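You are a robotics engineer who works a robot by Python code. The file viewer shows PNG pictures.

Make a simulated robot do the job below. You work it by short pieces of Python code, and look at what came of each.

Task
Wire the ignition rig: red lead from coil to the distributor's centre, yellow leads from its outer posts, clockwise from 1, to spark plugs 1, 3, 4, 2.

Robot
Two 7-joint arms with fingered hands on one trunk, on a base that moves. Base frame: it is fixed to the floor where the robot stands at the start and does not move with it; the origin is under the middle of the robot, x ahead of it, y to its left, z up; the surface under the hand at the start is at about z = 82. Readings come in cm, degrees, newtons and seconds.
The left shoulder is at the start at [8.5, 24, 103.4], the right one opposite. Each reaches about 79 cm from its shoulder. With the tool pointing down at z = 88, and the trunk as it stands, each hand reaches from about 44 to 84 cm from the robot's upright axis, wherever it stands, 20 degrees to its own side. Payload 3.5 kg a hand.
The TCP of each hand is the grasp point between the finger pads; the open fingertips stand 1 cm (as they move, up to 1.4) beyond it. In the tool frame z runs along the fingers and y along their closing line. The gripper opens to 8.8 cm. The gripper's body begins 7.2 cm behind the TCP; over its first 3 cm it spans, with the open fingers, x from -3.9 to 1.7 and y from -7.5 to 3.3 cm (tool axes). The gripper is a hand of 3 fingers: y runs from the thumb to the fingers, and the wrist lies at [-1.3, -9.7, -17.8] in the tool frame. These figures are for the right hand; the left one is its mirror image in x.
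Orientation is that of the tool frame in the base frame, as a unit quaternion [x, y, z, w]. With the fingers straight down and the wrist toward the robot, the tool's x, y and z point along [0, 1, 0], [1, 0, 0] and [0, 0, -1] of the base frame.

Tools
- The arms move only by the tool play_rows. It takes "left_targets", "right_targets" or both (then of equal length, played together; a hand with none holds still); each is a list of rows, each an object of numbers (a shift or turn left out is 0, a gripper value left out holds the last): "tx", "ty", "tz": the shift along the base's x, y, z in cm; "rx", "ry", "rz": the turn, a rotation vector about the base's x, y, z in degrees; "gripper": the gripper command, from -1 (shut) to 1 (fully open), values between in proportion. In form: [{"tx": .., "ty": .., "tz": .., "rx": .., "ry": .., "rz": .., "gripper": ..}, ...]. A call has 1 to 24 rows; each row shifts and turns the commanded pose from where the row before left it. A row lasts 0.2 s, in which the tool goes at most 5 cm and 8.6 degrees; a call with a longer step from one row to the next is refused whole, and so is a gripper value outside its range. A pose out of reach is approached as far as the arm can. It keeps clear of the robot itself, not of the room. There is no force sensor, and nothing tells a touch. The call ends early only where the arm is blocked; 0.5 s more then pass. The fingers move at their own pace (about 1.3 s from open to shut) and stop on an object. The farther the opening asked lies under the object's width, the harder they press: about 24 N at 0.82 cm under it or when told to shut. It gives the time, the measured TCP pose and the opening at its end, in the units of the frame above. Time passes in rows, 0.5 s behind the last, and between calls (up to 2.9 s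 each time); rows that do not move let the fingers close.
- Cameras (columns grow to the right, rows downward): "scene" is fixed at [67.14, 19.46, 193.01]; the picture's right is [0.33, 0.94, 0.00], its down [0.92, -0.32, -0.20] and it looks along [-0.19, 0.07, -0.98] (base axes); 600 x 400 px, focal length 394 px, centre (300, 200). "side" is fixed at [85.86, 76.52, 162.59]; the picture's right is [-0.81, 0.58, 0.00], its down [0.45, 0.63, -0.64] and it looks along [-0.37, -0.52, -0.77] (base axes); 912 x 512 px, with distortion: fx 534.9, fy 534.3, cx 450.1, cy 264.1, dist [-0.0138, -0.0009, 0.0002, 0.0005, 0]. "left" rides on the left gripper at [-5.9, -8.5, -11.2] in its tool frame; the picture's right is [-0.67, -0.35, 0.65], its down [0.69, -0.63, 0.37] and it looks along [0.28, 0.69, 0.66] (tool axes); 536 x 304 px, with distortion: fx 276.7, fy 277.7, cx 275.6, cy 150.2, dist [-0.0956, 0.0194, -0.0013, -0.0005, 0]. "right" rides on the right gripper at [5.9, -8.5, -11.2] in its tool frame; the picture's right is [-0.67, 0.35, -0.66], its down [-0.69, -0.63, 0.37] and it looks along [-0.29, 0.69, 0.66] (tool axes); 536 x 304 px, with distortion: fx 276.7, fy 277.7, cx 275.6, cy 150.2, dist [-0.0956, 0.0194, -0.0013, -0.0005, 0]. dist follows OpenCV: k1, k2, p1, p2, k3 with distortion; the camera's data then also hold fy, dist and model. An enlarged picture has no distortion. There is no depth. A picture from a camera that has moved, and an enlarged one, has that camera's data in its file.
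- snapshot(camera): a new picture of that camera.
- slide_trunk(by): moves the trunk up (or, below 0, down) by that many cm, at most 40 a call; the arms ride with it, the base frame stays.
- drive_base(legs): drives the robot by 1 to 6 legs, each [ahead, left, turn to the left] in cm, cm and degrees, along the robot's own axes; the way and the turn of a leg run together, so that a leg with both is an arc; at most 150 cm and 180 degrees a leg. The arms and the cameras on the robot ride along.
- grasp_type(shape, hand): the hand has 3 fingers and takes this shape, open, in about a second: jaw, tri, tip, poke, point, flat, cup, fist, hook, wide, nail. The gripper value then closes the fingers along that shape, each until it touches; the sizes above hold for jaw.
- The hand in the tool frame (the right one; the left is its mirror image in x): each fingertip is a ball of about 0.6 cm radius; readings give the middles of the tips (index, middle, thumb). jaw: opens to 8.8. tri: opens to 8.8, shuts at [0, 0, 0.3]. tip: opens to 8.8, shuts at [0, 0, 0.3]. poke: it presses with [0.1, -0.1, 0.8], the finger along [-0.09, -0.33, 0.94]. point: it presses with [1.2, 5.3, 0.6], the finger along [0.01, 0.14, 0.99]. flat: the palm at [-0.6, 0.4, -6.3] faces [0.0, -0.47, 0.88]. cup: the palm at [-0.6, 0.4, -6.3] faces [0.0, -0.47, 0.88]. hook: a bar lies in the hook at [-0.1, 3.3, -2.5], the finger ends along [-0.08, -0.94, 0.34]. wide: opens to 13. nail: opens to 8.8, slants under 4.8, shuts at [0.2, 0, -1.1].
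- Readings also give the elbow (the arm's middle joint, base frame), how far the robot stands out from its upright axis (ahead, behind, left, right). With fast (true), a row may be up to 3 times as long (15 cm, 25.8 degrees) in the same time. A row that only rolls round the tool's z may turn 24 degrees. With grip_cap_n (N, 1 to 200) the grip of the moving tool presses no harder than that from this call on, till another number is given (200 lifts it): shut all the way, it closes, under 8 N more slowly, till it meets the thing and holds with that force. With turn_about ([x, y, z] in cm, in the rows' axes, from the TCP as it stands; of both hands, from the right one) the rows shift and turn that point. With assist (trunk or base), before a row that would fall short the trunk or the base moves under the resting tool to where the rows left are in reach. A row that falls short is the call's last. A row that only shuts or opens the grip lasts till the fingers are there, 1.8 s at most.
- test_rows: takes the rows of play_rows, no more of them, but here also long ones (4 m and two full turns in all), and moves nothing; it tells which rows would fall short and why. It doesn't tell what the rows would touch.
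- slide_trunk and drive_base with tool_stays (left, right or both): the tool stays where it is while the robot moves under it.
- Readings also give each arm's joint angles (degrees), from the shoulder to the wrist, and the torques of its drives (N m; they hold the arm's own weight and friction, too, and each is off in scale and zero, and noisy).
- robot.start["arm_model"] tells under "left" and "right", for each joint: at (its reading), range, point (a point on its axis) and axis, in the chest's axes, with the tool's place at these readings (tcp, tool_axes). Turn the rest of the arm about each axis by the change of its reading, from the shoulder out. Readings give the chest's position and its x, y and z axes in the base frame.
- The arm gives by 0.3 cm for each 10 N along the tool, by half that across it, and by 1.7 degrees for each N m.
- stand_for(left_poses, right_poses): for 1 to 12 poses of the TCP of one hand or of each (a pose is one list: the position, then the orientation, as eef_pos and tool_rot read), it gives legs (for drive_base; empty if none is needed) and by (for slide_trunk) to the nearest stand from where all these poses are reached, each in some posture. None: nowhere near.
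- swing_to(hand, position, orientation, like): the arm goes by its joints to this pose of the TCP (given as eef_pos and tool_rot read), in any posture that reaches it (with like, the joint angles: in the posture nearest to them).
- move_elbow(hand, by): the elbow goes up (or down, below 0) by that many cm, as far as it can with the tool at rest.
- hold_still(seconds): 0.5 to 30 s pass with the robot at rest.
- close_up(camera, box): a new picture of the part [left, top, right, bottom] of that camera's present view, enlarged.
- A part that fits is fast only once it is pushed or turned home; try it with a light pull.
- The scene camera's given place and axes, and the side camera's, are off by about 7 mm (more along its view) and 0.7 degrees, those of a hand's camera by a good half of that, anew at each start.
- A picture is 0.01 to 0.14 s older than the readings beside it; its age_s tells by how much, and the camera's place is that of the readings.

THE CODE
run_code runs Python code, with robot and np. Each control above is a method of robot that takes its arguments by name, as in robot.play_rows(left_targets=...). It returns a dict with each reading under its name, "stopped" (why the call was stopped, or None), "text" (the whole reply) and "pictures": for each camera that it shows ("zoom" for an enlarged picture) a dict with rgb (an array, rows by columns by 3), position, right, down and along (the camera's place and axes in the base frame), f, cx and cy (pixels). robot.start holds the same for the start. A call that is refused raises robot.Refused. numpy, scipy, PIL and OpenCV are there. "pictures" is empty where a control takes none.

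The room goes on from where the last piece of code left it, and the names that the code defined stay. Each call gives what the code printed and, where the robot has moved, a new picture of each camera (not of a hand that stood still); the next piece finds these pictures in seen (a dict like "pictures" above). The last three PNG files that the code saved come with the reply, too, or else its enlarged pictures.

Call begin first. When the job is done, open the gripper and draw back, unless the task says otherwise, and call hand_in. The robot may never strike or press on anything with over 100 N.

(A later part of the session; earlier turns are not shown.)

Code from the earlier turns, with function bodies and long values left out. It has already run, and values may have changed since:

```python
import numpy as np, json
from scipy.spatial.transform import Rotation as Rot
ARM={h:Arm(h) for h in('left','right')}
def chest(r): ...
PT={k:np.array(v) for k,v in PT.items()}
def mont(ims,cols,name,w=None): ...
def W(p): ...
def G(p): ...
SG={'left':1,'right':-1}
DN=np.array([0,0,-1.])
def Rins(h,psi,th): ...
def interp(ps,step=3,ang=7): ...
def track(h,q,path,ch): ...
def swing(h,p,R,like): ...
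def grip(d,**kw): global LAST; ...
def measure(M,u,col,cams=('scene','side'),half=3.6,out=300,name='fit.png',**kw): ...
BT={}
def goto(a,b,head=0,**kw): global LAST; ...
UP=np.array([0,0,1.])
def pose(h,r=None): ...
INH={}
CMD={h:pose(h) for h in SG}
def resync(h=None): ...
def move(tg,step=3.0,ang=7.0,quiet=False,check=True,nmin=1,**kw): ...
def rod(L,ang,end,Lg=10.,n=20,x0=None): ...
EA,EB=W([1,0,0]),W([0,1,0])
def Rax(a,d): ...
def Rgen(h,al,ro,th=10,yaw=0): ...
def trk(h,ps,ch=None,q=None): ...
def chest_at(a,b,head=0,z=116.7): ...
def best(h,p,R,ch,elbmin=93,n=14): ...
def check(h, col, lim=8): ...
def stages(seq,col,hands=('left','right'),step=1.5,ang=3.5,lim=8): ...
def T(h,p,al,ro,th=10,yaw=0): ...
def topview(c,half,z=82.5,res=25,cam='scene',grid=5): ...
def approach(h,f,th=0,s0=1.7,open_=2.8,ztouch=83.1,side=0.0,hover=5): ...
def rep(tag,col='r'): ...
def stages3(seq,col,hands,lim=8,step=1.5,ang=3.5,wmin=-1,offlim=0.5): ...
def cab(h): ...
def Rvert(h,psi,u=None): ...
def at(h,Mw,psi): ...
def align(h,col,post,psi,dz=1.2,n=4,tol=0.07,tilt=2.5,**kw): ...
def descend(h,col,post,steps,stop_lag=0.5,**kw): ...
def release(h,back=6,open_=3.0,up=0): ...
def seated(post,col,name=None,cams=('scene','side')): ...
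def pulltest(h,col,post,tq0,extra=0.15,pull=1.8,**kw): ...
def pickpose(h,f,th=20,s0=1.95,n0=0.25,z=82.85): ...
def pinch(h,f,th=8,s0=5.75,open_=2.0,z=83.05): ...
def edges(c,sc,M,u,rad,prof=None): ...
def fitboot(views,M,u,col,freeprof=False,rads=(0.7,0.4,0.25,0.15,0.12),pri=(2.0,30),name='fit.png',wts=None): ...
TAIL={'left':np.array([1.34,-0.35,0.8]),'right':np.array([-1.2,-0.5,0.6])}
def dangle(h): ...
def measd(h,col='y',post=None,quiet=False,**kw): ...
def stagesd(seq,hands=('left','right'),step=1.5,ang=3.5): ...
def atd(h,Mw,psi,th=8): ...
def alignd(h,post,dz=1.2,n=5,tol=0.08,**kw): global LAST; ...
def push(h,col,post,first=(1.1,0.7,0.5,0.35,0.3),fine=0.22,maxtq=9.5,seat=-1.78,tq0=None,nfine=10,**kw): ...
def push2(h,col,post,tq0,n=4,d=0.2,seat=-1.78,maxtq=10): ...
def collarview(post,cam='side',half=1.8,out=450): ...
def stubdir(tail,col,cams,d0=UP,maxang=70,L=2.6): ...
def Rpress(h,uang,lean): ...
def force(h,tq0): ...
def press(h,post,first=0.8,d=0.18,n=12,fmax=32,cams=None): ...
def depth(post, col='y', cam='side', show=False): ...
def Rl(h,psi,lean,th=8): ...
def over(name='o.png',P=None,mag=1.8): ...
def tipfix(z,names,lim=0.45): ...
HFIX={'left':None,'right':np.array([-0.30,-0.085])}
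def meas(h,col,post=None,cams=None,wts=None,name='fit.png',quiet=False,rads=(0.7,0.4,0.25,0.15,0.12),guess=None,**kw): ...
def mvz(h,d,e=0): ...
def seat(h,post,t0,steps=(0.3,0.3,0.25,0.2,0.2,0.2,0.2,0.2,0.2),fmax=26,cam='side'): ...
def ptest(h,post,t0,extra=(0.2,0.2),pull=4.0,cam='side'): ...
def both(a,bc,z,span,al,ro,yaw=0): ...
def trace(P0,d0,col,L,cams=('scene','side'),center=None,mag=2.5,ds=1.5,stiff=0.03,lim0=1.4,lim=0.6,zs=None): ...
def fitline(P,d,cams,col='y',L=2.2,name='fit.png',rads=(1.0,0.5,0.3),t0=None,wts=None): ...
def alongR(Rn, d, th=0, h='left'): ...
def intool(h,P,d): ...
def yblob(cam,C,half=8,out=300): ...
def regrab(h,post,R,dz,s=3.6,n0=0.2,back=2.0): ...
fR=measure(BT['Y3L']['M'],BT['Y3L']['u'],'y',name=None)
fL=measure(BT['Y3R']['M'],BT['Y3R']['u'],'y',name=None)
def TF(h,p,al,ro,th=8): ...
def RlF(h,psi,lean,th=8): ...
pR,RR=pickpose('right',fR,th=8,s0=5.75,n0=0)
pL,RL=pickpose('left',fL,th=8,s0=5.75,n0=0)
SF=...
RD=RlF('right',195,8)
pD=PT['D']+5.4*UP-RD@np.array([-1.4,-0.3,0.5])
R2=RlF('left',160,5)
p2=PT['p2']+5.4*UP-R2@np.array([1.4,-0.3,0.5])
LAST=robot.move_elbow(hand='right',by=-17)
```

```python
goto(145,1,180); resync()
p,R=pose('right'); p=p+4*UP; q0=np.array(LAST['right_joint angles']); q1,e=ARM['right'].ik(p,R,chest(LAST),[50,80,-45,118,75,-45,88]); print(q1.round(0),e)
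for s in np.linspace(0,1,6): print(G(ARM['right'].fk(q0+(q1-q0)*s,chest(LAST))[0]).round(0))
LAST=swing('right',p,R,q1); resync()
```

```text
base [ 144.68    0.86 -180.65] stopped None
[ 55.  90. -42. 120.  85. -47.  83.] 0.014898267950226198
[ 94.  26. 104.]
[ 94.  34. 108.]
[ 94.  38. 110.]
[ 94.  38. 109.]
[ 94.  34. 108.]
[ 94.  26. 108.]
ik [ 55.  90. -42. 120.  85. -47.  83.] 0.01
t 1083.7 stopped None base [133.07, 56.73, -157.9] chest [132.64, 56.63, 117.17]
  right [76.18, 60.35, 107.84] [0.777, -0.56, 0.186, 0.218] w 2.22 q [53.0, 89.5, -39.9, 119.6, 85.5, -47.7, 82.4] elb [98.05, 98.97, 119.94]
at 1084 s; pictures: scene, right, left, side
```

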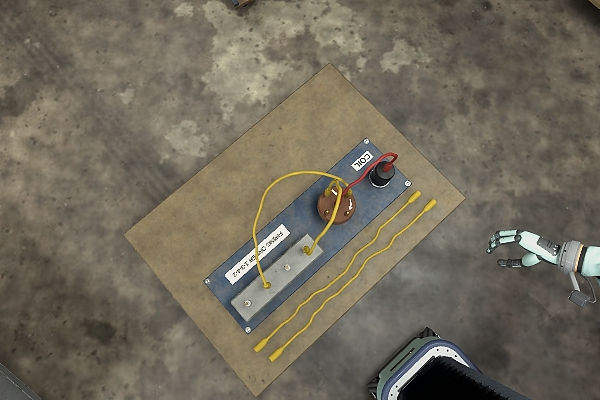

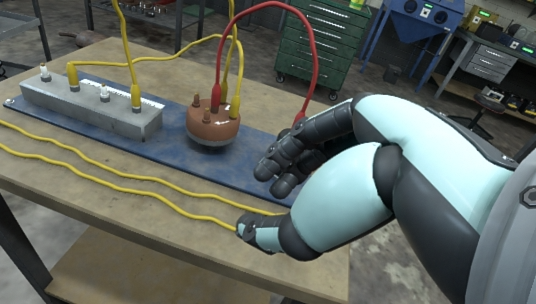

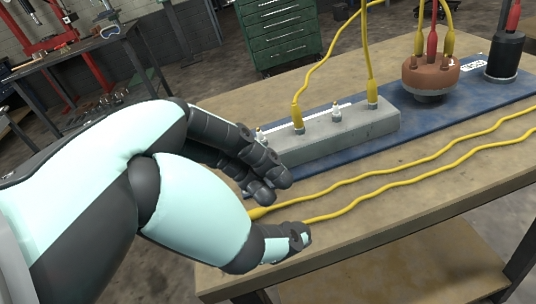

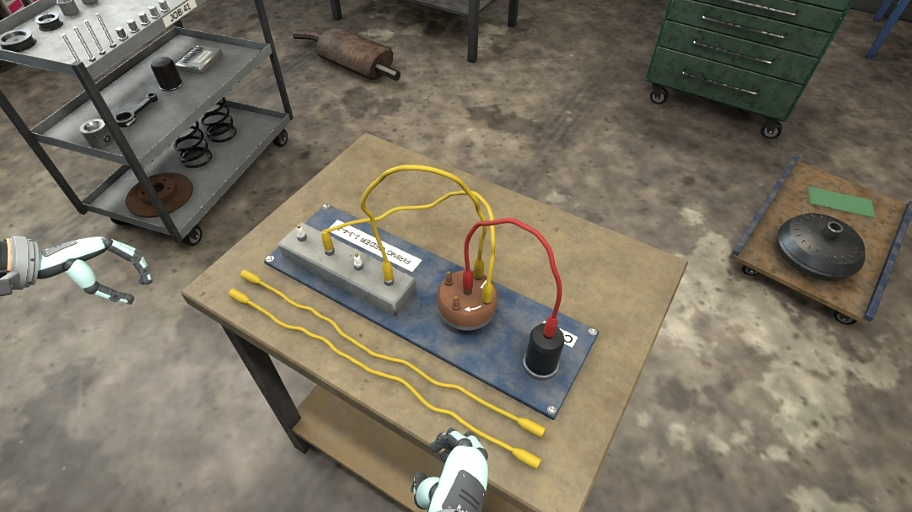

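```python
goto(131,-6,180); resync()
trk('right',[(pR+10*UP+W([1,0,0]),RR),(pR,RR)]+[s['right'] for s in SF]+[(pD+W([6,2,2]),RlF('right',205,10)),(pD,RD),(pD-5*UP,RD)])
move({'right':(pR+10*UP+W([1,0,0]),RR),'left':(pL+10*UP+W([1,0,0]),RL)})
```

```text
base [ 130.72   -6.08 -180.65] stopped None
   [75. 27. 93.] [ 60.  70. -57. 100.  71. -74.  68.] step 5 marg 24 elb [108.  43. 114.] wr [ 84.  26. 111.]
   [74. 27. 83.] [ 53.  61. -60.  89.  57. -63.  66.] step 3 marg 43 elb [107.  40. 108.] wr [ 83.  26. 101.]
   [78. 25. 96.] [ 61.  74. -55. 111.  75. -82.  77.] step 5 marg 33 elb [109.  43. 115.] wr [ 88.  24. 114.]
   [ 79.  23. 102.] [ 51.  85. -43. 113.  87. -53.  71.] step 5 marg 30 elb [114.  46. 118.] wr [ 90.  30. 117.]
   [ 79.  18. 105.] [ 31.  80. -27. 121.  54. -33. 106.] step 8 marg 22 elb [117.  47. 113.] wr [ 94.  29. 113.]
   [ 76.  13. 104.] [ 16.  28. -11. 120.   6. -39. 126.] step 9 marg 21 elb [118.  32.  91.] wr [ 95.  20. 103.]
   [ 68.  10. 102.] [ 26.  -8.  -1.  97. -42. -34. 135.] step 16 marg 15 elb [114.  13.  89.] wr [88.  9. 99.]
   [ 62.   8. 100.] [ 41. -15.   7.  73. -74. -39. 163.] step 11 marg 8 elb [109.   9.  94.] wr [81.  4. 98.]
  FAIL to [61.51  8.46 94.51]
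right at [74.64 26.92 92.81] err [-0.1  -0.09 -0.04] rot 0.3 w 2.22 q [ 59.  70. -56. 101.  71. -74.  68.] elb [108.  42. 114.]
left at [ 75.94 -23.91  93.22] err [ 0.18 -0.08  0.37] rot 0.2 w 2.01 q [ 77.  57. -74. 106.  72. -89.  98.] elb [100. -47. 115.]
at 1087 s; pictures: scene, right, left, side
```

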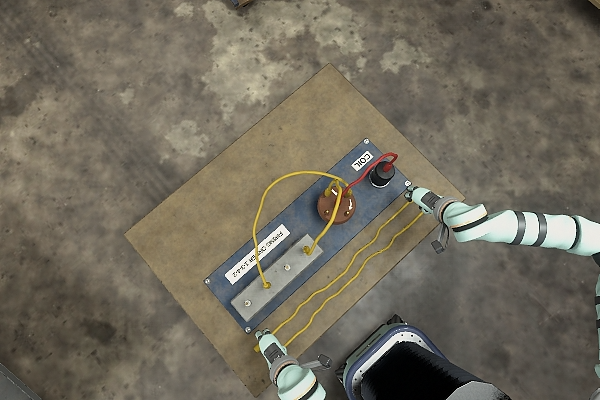

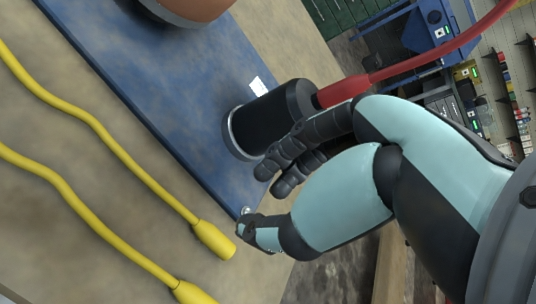

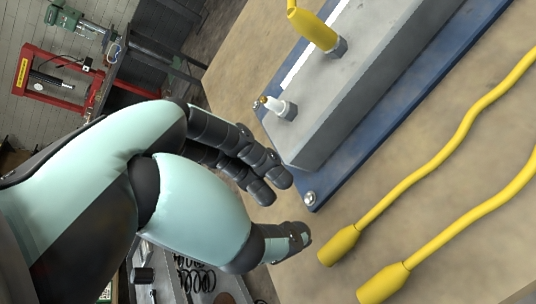

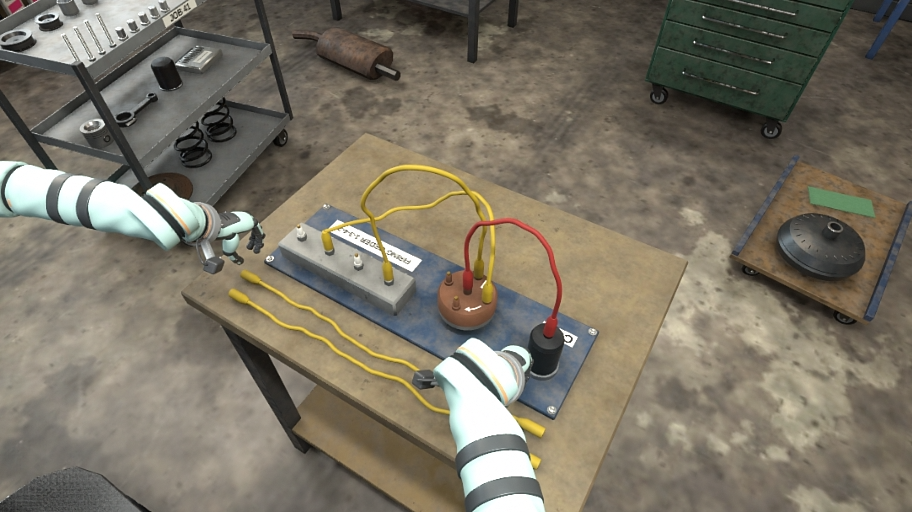

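```python
def pinch2(F,z=83.1,cap=10):
    for hh in F: approach(hh,F[hh],th=8,s0=5.75,open_=2.0,ztouch=z)
    grip({hh:0 for hh in F},grip_cap_n=cap)
    global LAST; LAST=robot.hold_still(seconds=0.5)
pinch2({'left':fL,'right':fR})
move({hh:(CMD[hh][0]+5.2*UP+SG[hh]*W([0,0.6,0])+W([0.3,0,0]),CMD[hh][1]) for hh in SG},step=0.7,quiet=True); LAST=robot.hold_still(seconds=1.5)
ims=[]
for hh in SG:
    HFIX[hh]=None; TAIL[hh]=np.array([1.45*SG[hh],-0.45,1.05]); f=measd(hh,name=None); ims+=f['ims']; print(LAST[hh+'_fingertips'],G(pose(hh)[0]))
mont(ims,3,'fit.png')
```

```text
left w 2.01 [[-0.69, 1.57, 0.32], [0.81, 1.57, 0.3], [-0.07, -1.65, 0.17]]
left down, err [ 0.02  0.06 -0.03] z 83.07
right w 2.22 [[0.71, 1.6, 0.32], [-0.85, 1.6, 0.3], [-0.03, -1.68, 0.17]]
right down, err [0.07 0.02 0.05] z 83.15
left w 0.0 [[-0.8, 0.41, 0.44], [0.62, 0.39, 0.4], [0.0, -1.29, 0.34]]
right w 0.0 [[0.84, 0.3, 0.37], [-0.71, 0.2, 0.44], [0.17, -1.41, 0.44]]
  left mouth [ 75.27 -21.68  82.62] tilt 28.8 tail [0.11 0.02 2.04] moved 1.73 [0, 14, 0] [ 72  53 -76 101  64 -85  98] elb [100. -46. 113.]
[[-0.86, 0.32, 0.37], [0.66, 0.42, 0.42], [0.0, -1.23, 0.39]] [ 74.99 -23.28  88.3 ]
  right mouth [74.4  26.63 82.98] tilt 30.4 tail [-2.03  0.19  1.79] moved 1.14 [11, 11, 0] [ 56  66 -58  96  64 -70  68] elb [107.  41. 111.]
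[[0.74, 0.22, 0.38], [-0.88, 0.35, 0.48], [0.02, -1.31, 0.36]] [73.99 26.39 88.1 ]
at 1105 s; pictures: scene, right, left, side, fit.png
```

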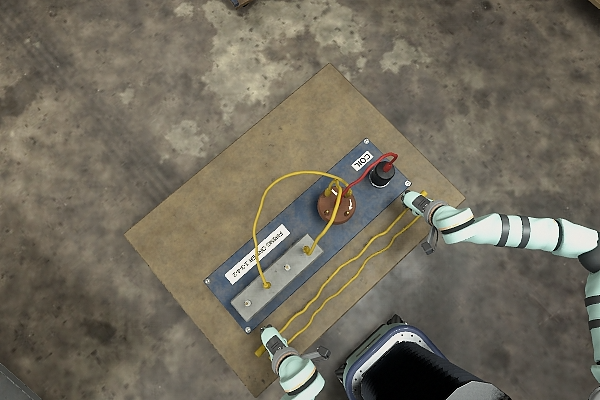

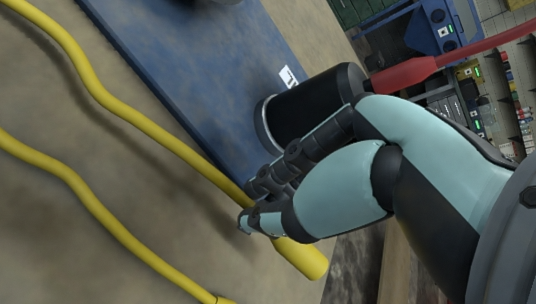

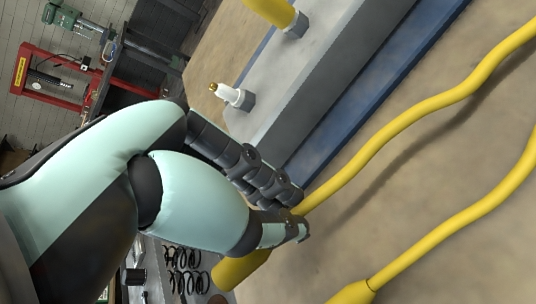

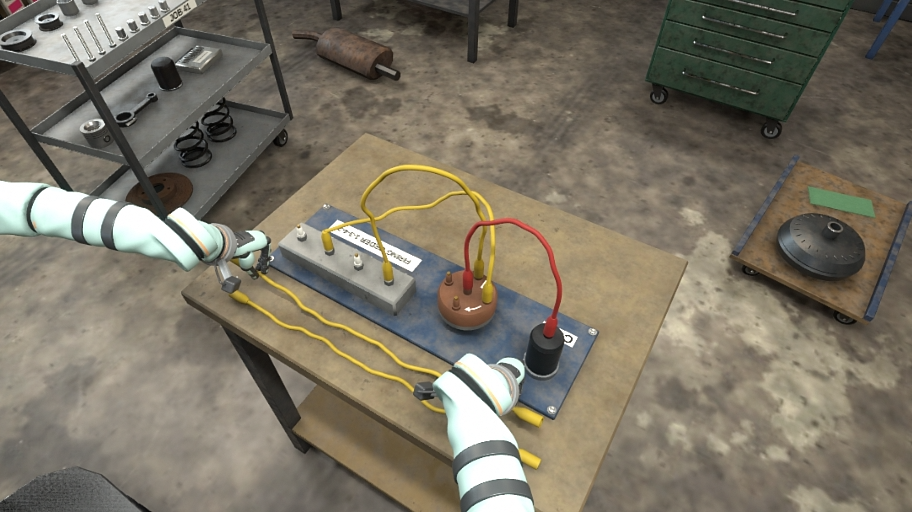

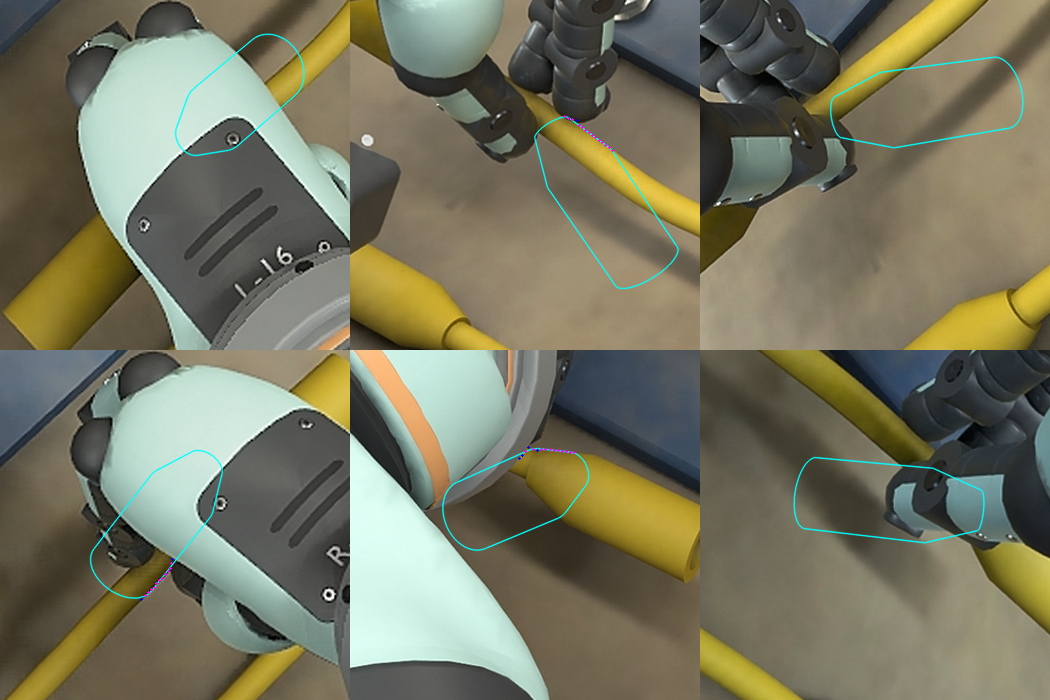

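```python
ims=[]
for hh in SG:
    u=np.array([SG[hh]*0.98,-0.15,0.1]); u/=np.linalg.norm(u); INH[hh]=(np.array([1.5*SG[hh],-0.5,0.9])+4.2*u,u)
    f=meas(hh,'y',name=None); ims+=f['ims']; TAIL[hh]=INH[hh][0]-4.2*INH[hh][1]
    p,R=pose(hh); P2,d2,n,im=fitline(p+R@np.array([-2.2*SG[hh],-0.6,0.6]),R[:,0],('scene','side',hh),L=1.3,name=None); print('   cable',R.T@(P2-p),R.T@d2,n); ims+=im
mont(ims,6,'fit.png')
```

```text
left mouth [ 75.68 -28.94  87.34] uw [ 0.06 -0.95 -0.3 ] tilt 72.5 u [ 0.9  -0.06  0.43] tail [ 1.69 -0.41 -0.06] [(63, 70), (8, 12), (9, 12)] fix [] tq [0.71, -0.37, -0.17, -0.1]
   cable [-2.2  -0.5   0.86] [ 1.    0.07 -0.03] [14, 23, 23]
right mouth [74.61 32.13 88.19] uw [0.01 0.99 0.14] tilt 98.0 u [-1.   -0.03 -0.  ] tail [-1.48 -0.62  0.71] [(40, 40), (103, 103), (51, 61)] fix [] tq [0.48, -0.24, 0.27, 0.02]
   cable [ 2.2  -0.67  0.64] [ 1.   -0.04 -0.02] [22, 0, 23]
at 1105 s; pictures: none, as the robot has not moved
```

```python
def sim(h,ps,ch,q):
    mm=99; out=[]
    for a,b in zip(ps[:-1],ps[1:]):
        t=track(h,q,interp([a,b]),ch)
        if t is None: return None,-1
        q=t[0][-1]; mm=min(mm,t[2])
    return q,mm
qr=np.array(LAST['right_joint angles']); cz=chest(LAST)[0][2]
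for (a,b,hdg) in[(131,-6,180),(131,-14,180),(131,-22,180),(133,-14,170),(130,-20,165),(136,-14,180),(136,-22,172)]:
    ch=chest_at(a,b,hdg); o=[]
    for psi in(195,202):
        R=RlF('right',psi,0); p=PT['D']+5.4*UP-R@np.array([-1.4,-0.3,0.5])
        s0=(W([76,13,104]),RlF('right',228,8)); q,e=ARM['right'].ik(*s0,ch,[16,28,-11,120,6,-39,126])
        q,m=sim('right',[s0,(p+W([6,2,2]),RlF('right',210,5)),(p,R),(p-5*UP,R)],ch,q); o.append((None if q is None else q.round(0).tolist(),round(m)))
    print(a,b,hdg,o)
```

```text
131 -6 180 [([39.0, -8.0, -2.0, 73.0, -56.0, -49.0, 160.0], 12), ([37.0, -4.0, -3.0, 77.0, -46.0, -43.0, 151.0], 18)]
131 -14 180 [([35.0, -2.0, 4.0, 79.0, -46.0, -42.0, 149.0], 21), ([34.0, 3.0, 2.0, 81.0, -34.0, -37.0, 140.0], 25)]
131 -22 180 [([34.0, 5.0, 10.0, 80.0, -34.0, -36.0, 138.0], 28), ([32.0, 11.0, 6.0, 81.0, -20.0, -32.0, 130.0], 33)]
133 -14 170 [([49.0, -8.0, 3.0, 56.0, -61.0, -36.0, 160.0], 12), ([48.0, -5.0, 2.0, 59.0, -49.0, -28.0, 147.0], 18)]
130 -20 165 [([46.0, -7.0, 3.0, 62.0, -52.0, -30.0, 147.0], 16), ([45.0, -2.0, -0.0, 63.0, -35.0, -25.0, 134.0], 21)]
136 -14 180 [([46.0, -2.0, 10.0, 62.0, -57.0, -36.0, 156.0], 16), ([44.0, 2.0, 8.0, 65.0, -44.0, -30.0, 144.0], 25)]
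136 -22 172 [([54.0, -2.0, 19.0, 48.0, -67.0, -21.0, 153.0], 19), ([53.0, 2.0, 16.0, 50.0, -44.0, -15.0, 132.0], 25)]
at 1105 s; pictures: none, as the robot has not moved
```

```python
u=np.array([0.99,-0.08,0.1]); u/=np.linalg.norm(u); INH['left']=(np.array([1.5,-0.45,0.95])+4.2*u,u)
def chk(hands=('left','right'),post=None):
    ims=[]
    for hh in hands:
        f=meas(hh,'y',post,name=None,quiet=True); ims+=f['ims']; t=INH[hh][0]-4.2*INH[hh][1]
        print(' ',hh,'mouth',G(f['M']-(PT[post] if post else 0)),'uw',G(f['u']),'u',INH[hh][1],'tail',t,[s[0] for s in f['st']],np.round(LAST[hh+'_fingertips'],1).tolist(),np.round(LAST[hh+'_joint angles']).astype(int))
    mont(ims,3,'fit.png'); return f
SF=[both(76,1,96,48.5,0,0,180),both(77,0,102,45.5,30,5,180),both(78,-2,105,38.5,60,20,180)]
for s in SF[:2]:
    move(s,step=1.5,ang=3.5,quiet=True); chk()
```

```text
left mouth [ 76.23 -29.21  96.09] uw [-0.01 -0.98  0.21] u [ 1.    0.01 -0.07] tail [ 1.73 -0.29  0.86] [75, 2, 42] [[-0.9, 0.3, 0.4], [0.7, 0.4, 0.4], [0.0, -1.2, 0.4]] [ 80  58 -73 107  77 -92  98]
  right mouth [76.48 30.86 95.93] uw [-0.01  0.99  0.14] u [-1.    0.01 -0.01] tail [-1.49 -0.61  0.78] [38, 103, 5] [[0.7, 0.2, 0.4], [-0.9, 0.4, 0.5], [0.0, -1.3, 0.4]] [ 62  72 -56 106  75 -81  74]
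  left mouth [ 78.16 -28.31 100.19] uw [ 0.16 -0.98 -0.13] u [ 0.96 -0.13 -0.26] tail [ 1.9  -0.6   0.58] [18, 7, 76] [[-0.7, 0.3, 0.4], [0.7, 0.2, 0.4], [0.0, -1.3, 0.3]] [ 70  73 -59 116  75 -64  96]
  right mouth [77.71 27.44 99.31] uw [ 0.06  0.93 -0.37] u [-1.   -0.05 -0.01] tail [-1.28 -0.6   0.62] [35, 0, 55] [[0.8, 0.3, 0.4], [-0.7, 0.2, 0.4], [0.2, -1.2, 0.4]] [ 53  82 -43 109  87 -55  69]
at 1110 s; pictures: scene, right, left, side, fit.png
```

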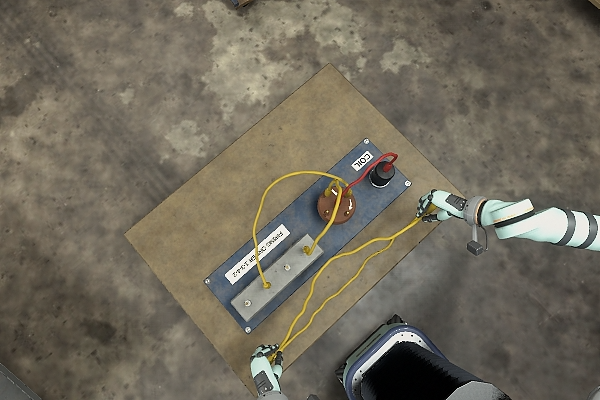

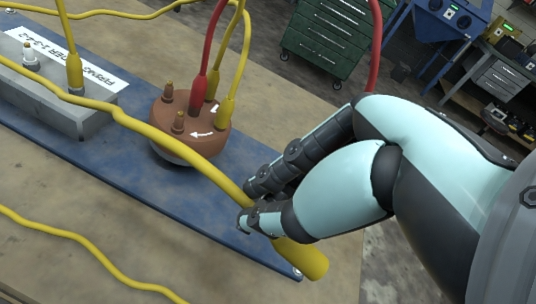

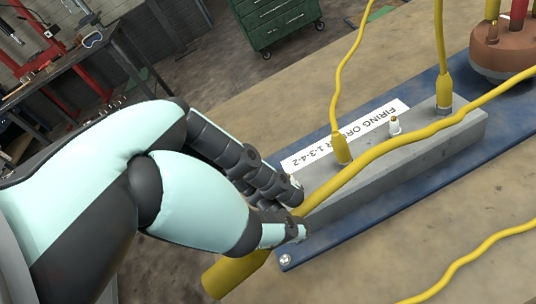

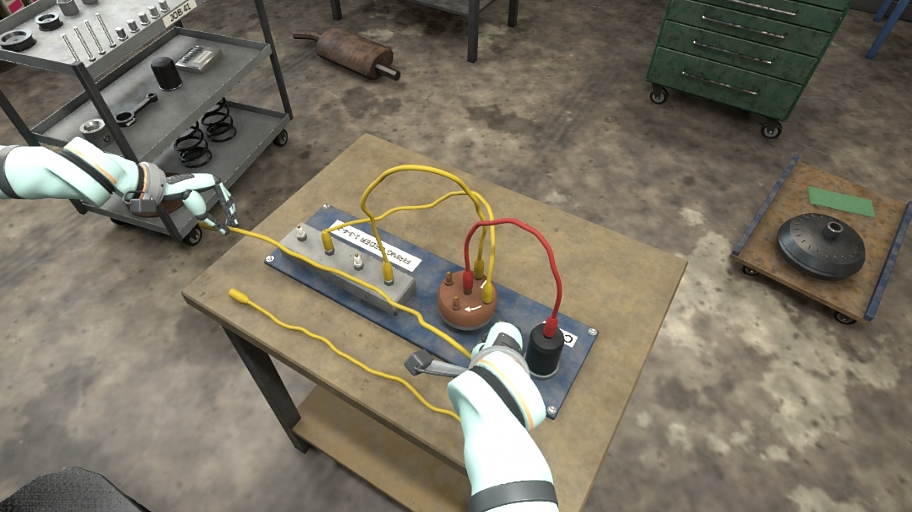

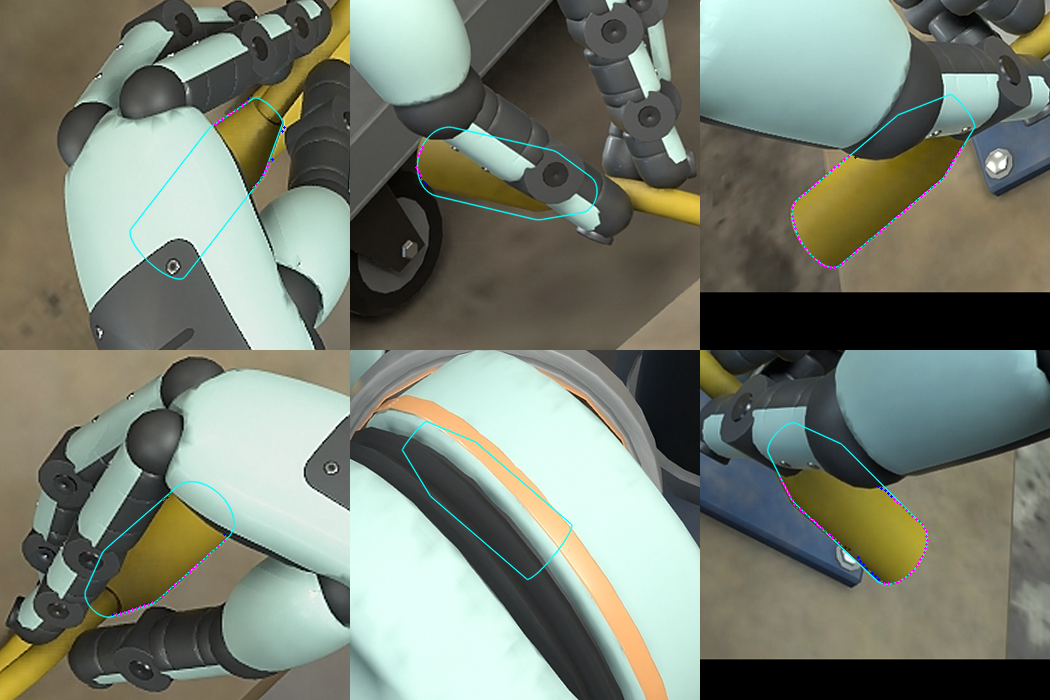

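```python
move(both(80,-1,103,44.5,52,16,180),step=1.5,ang=3,quiet=True); chk()
over(P=W([74,0,100]),mag=1.4)
```

```text
left mouth [ 81.71 -27.28  99.06] uw [ 0.3  -0.79 -0.54] u [ 0.95 -0.21 -0.22] tail [ 1.81 -0.68  0.48] [43, 3, 75] [[-0.7, 0.3, 0.4], [0.7, 0.2, 0.4], [0.0, -1.3, 0.3]] [ 48  80 -46 128  46 -45 121]
  right mouth [80.87 24.31 98.3 ] uw [ 0.14  0.68 -0.72] u [-0.99 -0.11  0.01] tail [-1.4  -0.57  0.82] [19, 0, 64] [[0.8, 0.3, 0.4], [-0.7, 0.2, 0.4], [0.2, -1.2, 0.4]] [ 32  88 -32 119  64 -27  90]
(400, 600, 3) (514, 912, 3)
at 1112 s; pictures: scene, right, left, side, fit.png, o.png
```

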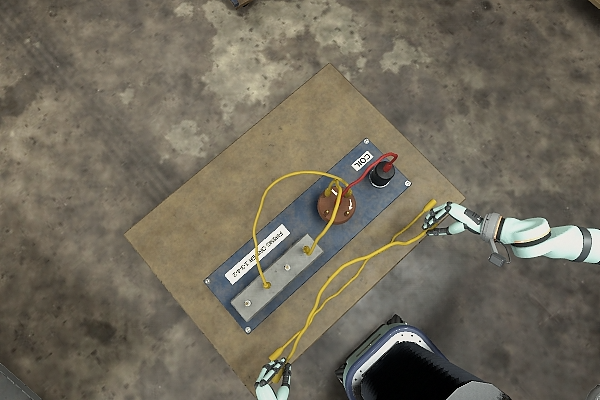

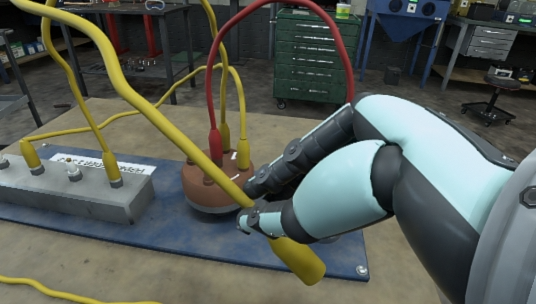

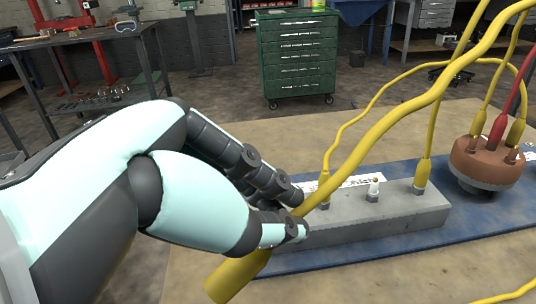

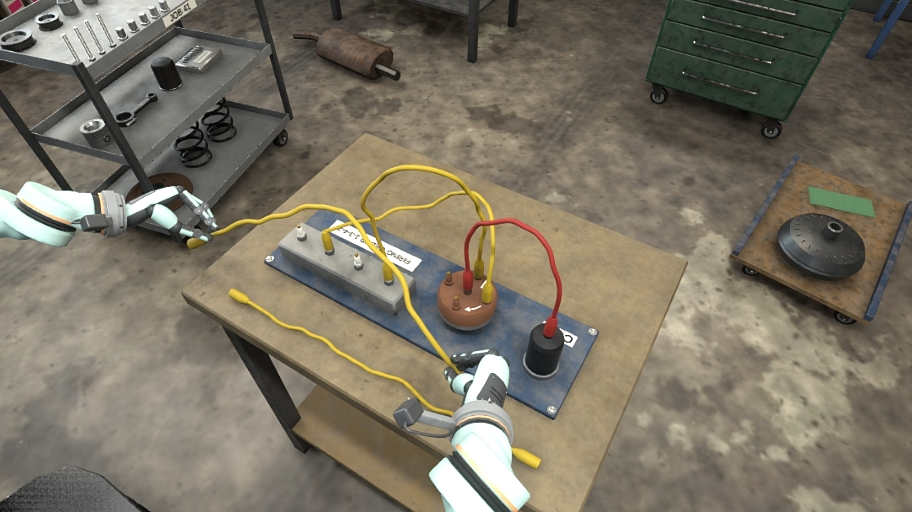

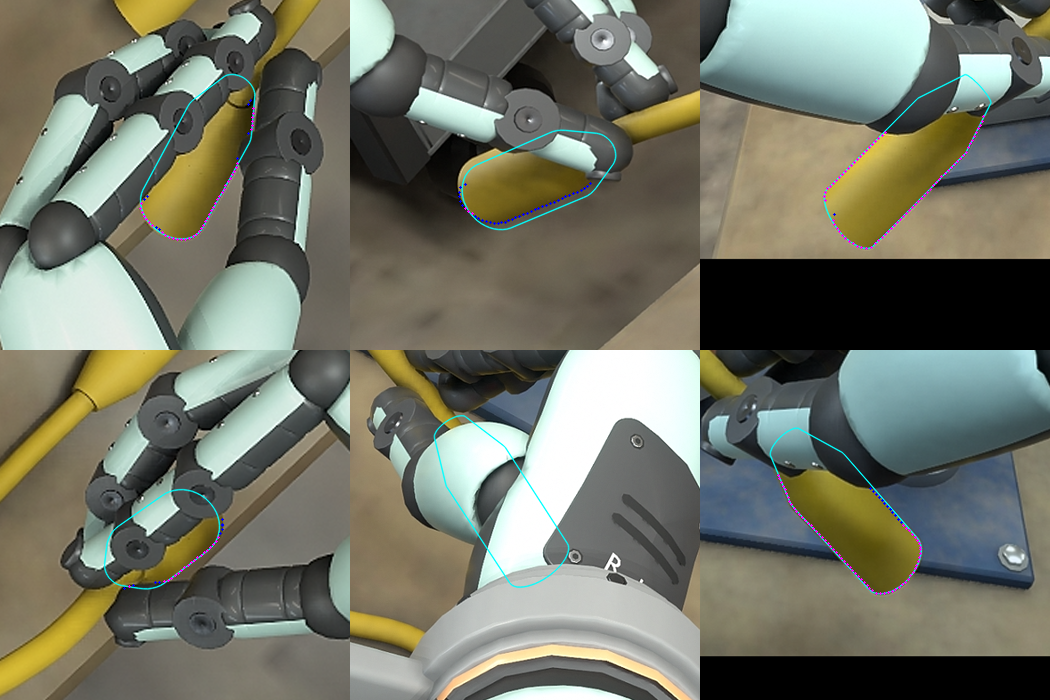

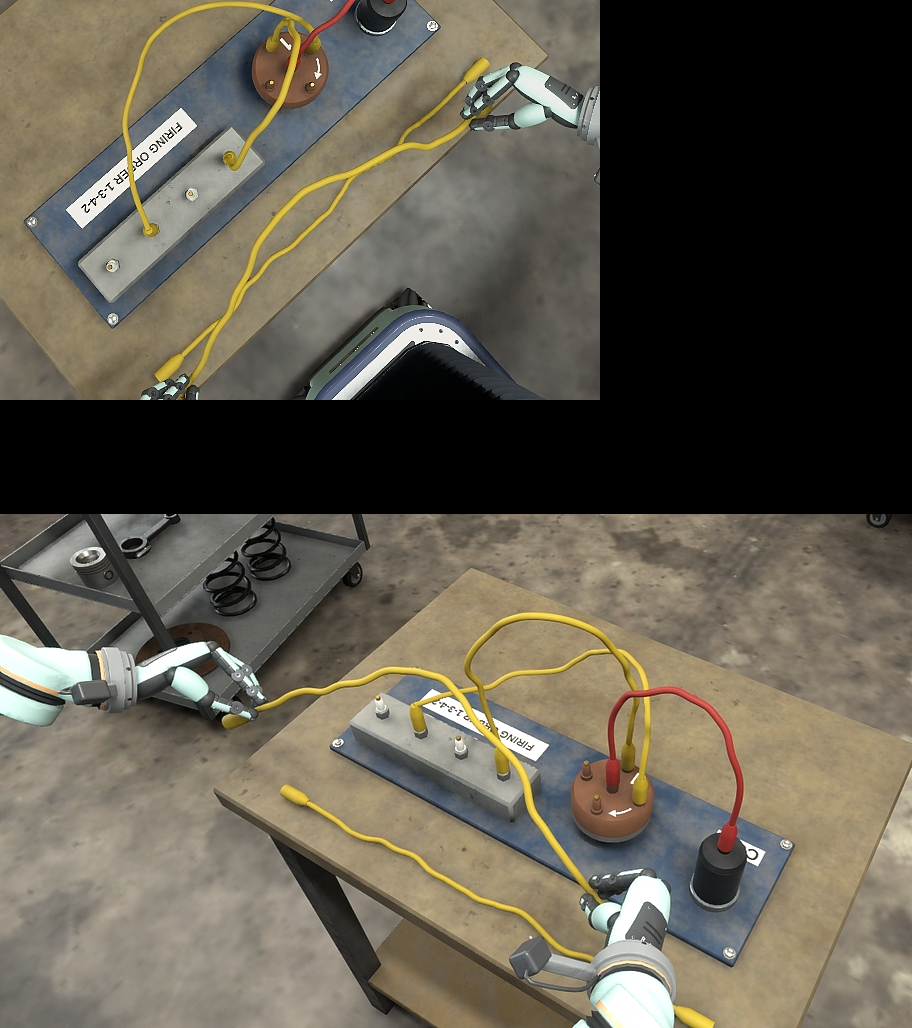

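```python
def leanF(s,l): return {hh:(p,Rax(EB,l)@R) for hh,(p,R) in s.items()}
s1=leanF(both(78,-4,104,37,72,26,180),6)
s2={'right':(W([75,9,103]),RlF('right',226,10,4)),'left':(W([77,-20,103]),RlF('left',124,14,0))}
for hh in SG: trk(hh,[s1[hh],s2[hh]])
for s in(s1,s2):
    move(s,step=1.3,ang=3,quiet=True); chk()
```

```text
[ 78. -23. 104.] [ 28.  63. -29. 124.  15. -39. 138.] step 8 marg 17 elb [114. -54. 104.] wr [ 95. -33. 107.]
   [ 77. -20. 103.] [ 14.  25. -14. 112. -19. -13. 136.] step 8 marg 19 elb [119. -41.  90.] wr [ 94. -29.  97.]
   [ 78.  14. 104.] [ 21.  56. -17. 122.  31. -36. 113.] step 10 marg 22 elb [117.  42. 100.] wr [ 95.  25. 107.]
   [ 75.   9. 103.] [ 16.  11. -10. 114.  -5. -29. 116.] step 9 marg 22 elb [119.  23.  88.] wr [ 94.  15. 100.]
  left mouth [ 79.39 -24.71  98.36] uw [ 0.25 -0.5  -0.83] u [ 0.96 -0.19 -0.21] tail [ 1.9  -0.63  0.59] [12, 23, 79] [[-0.7, 0.3, 0.4], [0.7, 0.2, 0.4], [0.0, -1.3, 0.3]] [ 28  64 -30 126  15 -41 139]
  right mouth [78.19 15.49 98.19] uw [ 0.01  0.31 -0.95] u [-0.99 -0.09  0.09] tail [-1.58 -0.53  0.74] [15, 36, 59] [[0.8, 0.3, 0.4], [-0.7, 0.2, 0.4], [0.2, -1.2, 0.4]] [ 20  56 -17 122  32 -36 113]
  left mouth [ 77.19 -19.68  97.23] uw [ 0.06 -0.09 -0.99] u [ 0.95 -0.19 -0.24] tail [ 1.7  -0.75  0.33] [21, 79, 57] [[-0.7, 0.3, 0.4], [0.7, 0.2, 0.4], [0.0, -1.3, 0.3]] [ 14  26 -16 114 -23 -15 142]
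  right mouth [74.62  8.15 97.26] uw [-0.06  0.02 -1.  ] u [-1.   -0.06 -0.03] tail [-1.4  -0.59  0.8 ] [38, 36, 62] [[0.8, 0.3, 0.4], [-0.7, 0.2, 0.4], [0.2, -1.2, 0.4]] [ 15  11 -10 115  -4 -29 116]
at 1117 s; pictures: scene, right, left, side, fit.png
```

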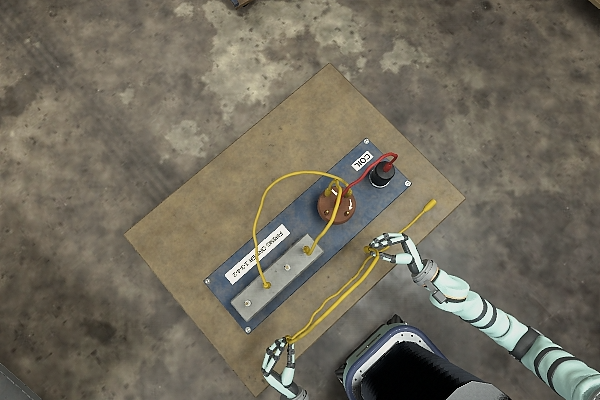

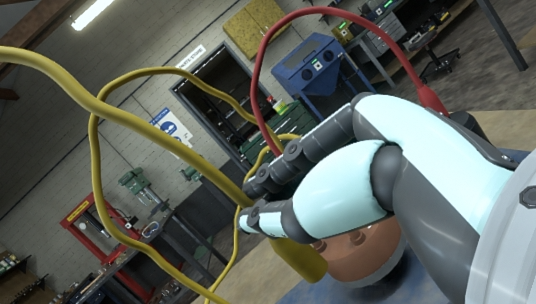

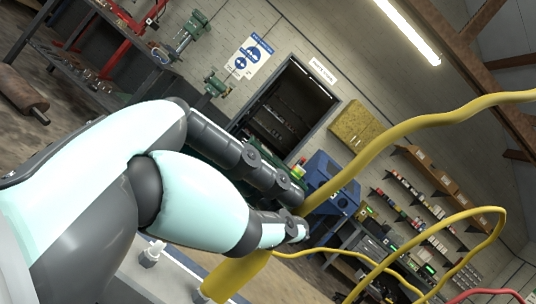

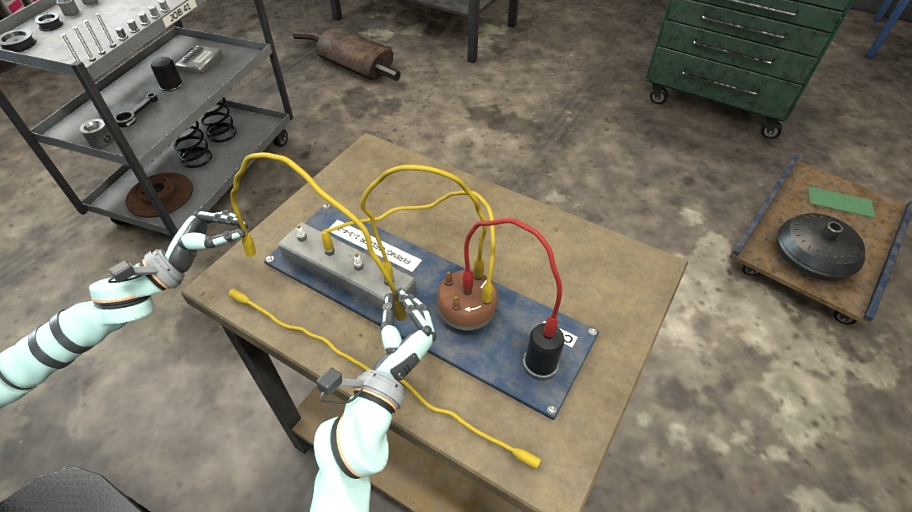

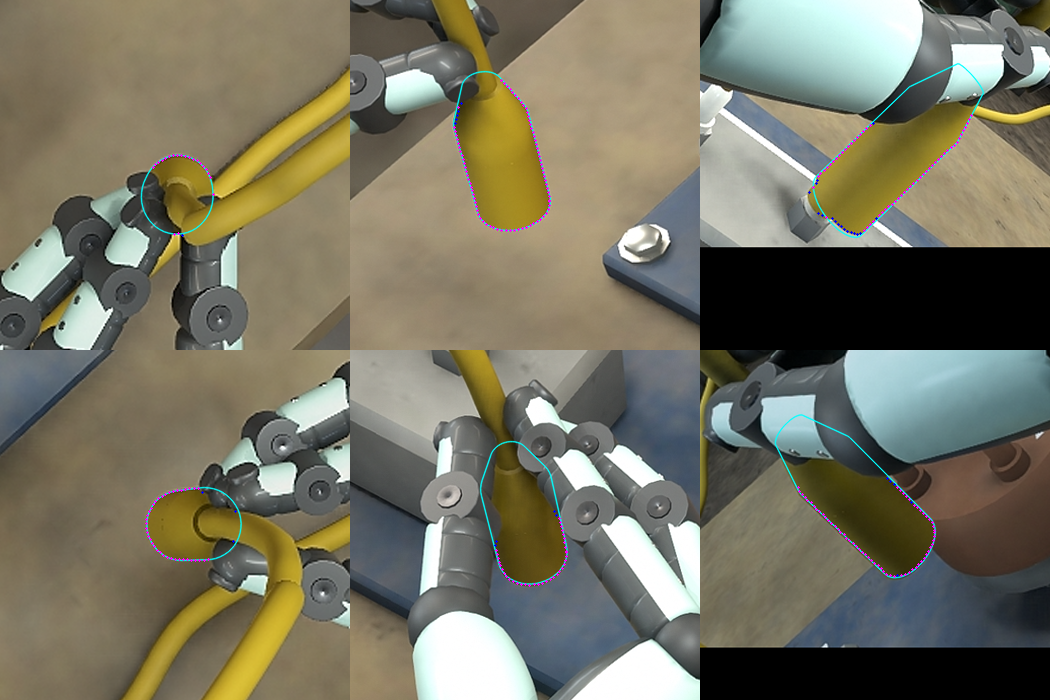

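```python
goto(131,-12,180); resync()
def atu(h,M,psi,lean=0):
    m,u=INH[h]; R0=Rins(h,psi,0); v=R0@u; w=np.cross(v,DN); s=np.linalg.norm(w); R=Rot.from_rotvec(w/max(s,1e-9)*np.arcsin(min(1,s))).as_matrix()@R0
    R=Rax(EB,lean)@R; return (np.array(M)-R@m,R)
h='right'
sA={'right':atu(h,PT['D']+W([7,-0.5,3.2]),208,5),'left':(W([76,-21,102]),RlF('left',124,18,0))}
sB={'right':atu(h,PT['D']+W([0,0,2.0]),198,0),'left':(W([75,-17,101]),RlF('left',124,20,0))}
for hh in SG: trk(hh,[sA[hh],sB[hh]]+([atu(h,PT['D']-2.5*UP,198)] if hh==h else []))
move(sA,step=1.0,ang=2.5,quiet=True); f=chk(('right',),'D')
```

```text
base [ 131.21  -11.85 -180.85] stopped None
   [ 76. -21. 102.] [ 16.  13. -14. 105. -33.  -5. 134.] step 6 marg 30 elb [119. -41.  88.] wr [ 93. -30.  95.]
   [ 75. -17. 101.] [ 17.   2. -12.  98. -40.   2. 127.] step 5 marg 25 elb [118. -35.  88.] wr [ 91. -26.  94.]
   [ 69.   8. 101.] [ 23.  -9.   7.  99. -30. -18. 115.] step 9 marg 14 elb [116.   7.  89.] wr [89.  8. 97.]
   [ 62.   9. 100.] [ 42. -20.  28.  79. -67. -14. 132.] step 20 marg 3 elb [110.   1.  94.] wr [82.  5. 98.]
   [62.  9. 96.] [ 39. -16.  24.  72. -97. -15. 169.] step 19 marg 3 elb [110.   3.  93.] wr [82.  5. 93.]
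  right mouth [ 7.21 -0.21  3.22] uw [-0.06  0.06 -1.  ] u [-1.   -0.02 -0.08] tail [-1.46 -0.49  0.96] [29, 27, 38] [[0.8, 0.3, 0.4], [-0.7, 0.2, 0.4], [0.2, -1.2, 0.4]] [ 22  -7   5 100 -31 -20 120]
at 1121 s; pictures: scene, right, left, side, fit.png
```

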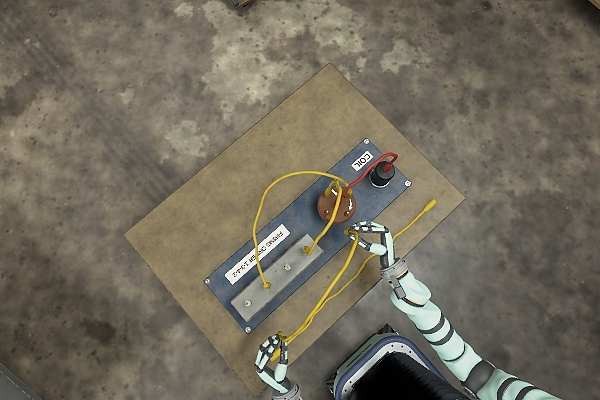

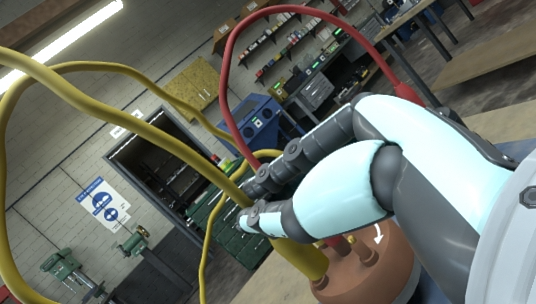

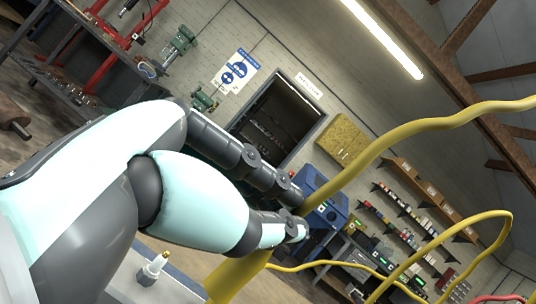

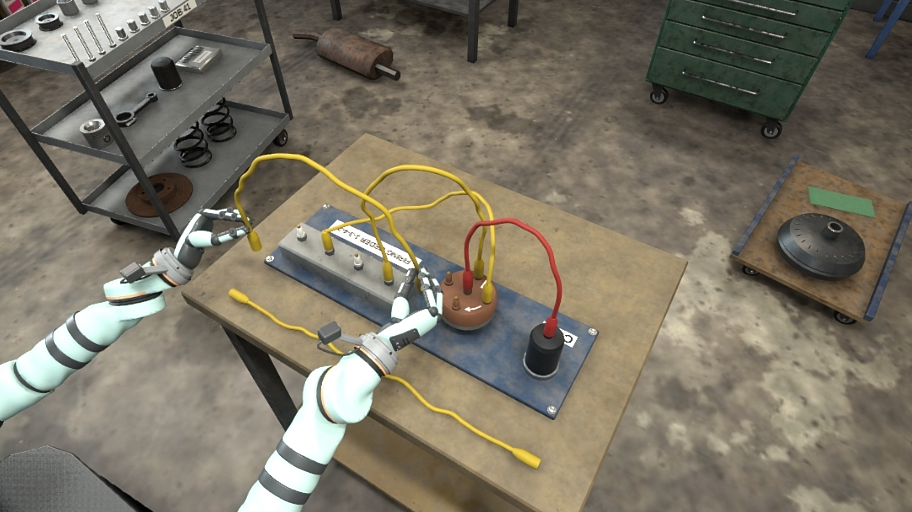

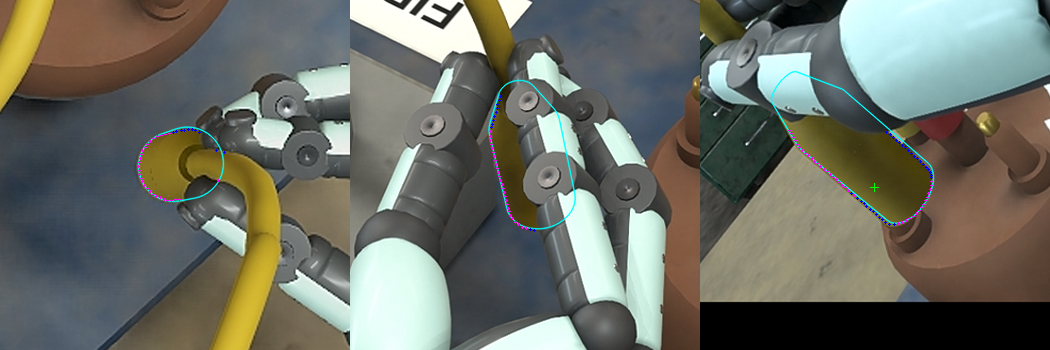

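```python
goto(130,-20,180,tool_stays='both'); resync()
print(G(pose('right')[0]),G(pose('left')[0]),LAST['right_joint angles'],LAST['left_joint angles'])
f=chk(('right','left'))
sB={'right':atu(h,PT['D']+W([0,0,2.0]),198,0),'left':(W([75,-18,101]),RlF('left',120,20,0))}
for hh in SG: trk(hh,[sB[hh]]+([atu(h,PT['D']-2.5*UP,198)] if hh==h else []))
```

```text
base [ 130.37  -19.66 -180.75] stopped None
[ 69.36   8.7  101.53] [ 75.72 -20.61 102.05] [18.5, 8.1, 5.9, 102.9, -17.3, -21.7, 122.1] [16.1, -1.3, -18.5, 103.2, -39.1, -7.9, 127.1]
  right mouth [68.29  8.06 95.99] uw [-0.09  0.03 -1.  ] u [-1.   -0.03 -0.04] tail [-1.4  -0.51  0.82] [29, 30, 64] [[0.8, 0.3, 0.4], [-0.7, 0.2, 0.4], [0.2, -1.2, 0.4]] [ 18   8   6 103 -17 -22 122]
  left mouth [ 75.42 -20.24  96.29] uw [-0.01 -0.1  -1.  ] u [ 0.95 -0.19 -0.24] tail [ 1.58 -0.66  0.51] [16, 81, 49] [[-0.7, 0.3, 0.4], [0.7, 0.2, 0.4], [0.0, -1.3, 0.3]] [ 16  -1 -18 103 -39  -8 127]
   [ 75. -18. 101.] [ 19.  -4. -17.  96. -43.   1. 125.] step 8 marg 19 elb [117. -40.  88.] wr [ 91. -29.  94.]
   [ 62.   9. 100.] [ 35.  -5.  19.  85. -36. -22. 123.] step 8 marg 18 elb [109.   1.  91.] wr [82.  5. 98.]
   [62.  9. 96.] [ 35.  -9.  26.  78. -50. -10. 127.] step 7 marg 13 elb [110.  -1.  91.] wr [82.  5. 94.]
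at 1124 s; pictures: scene, side, fit.png
```

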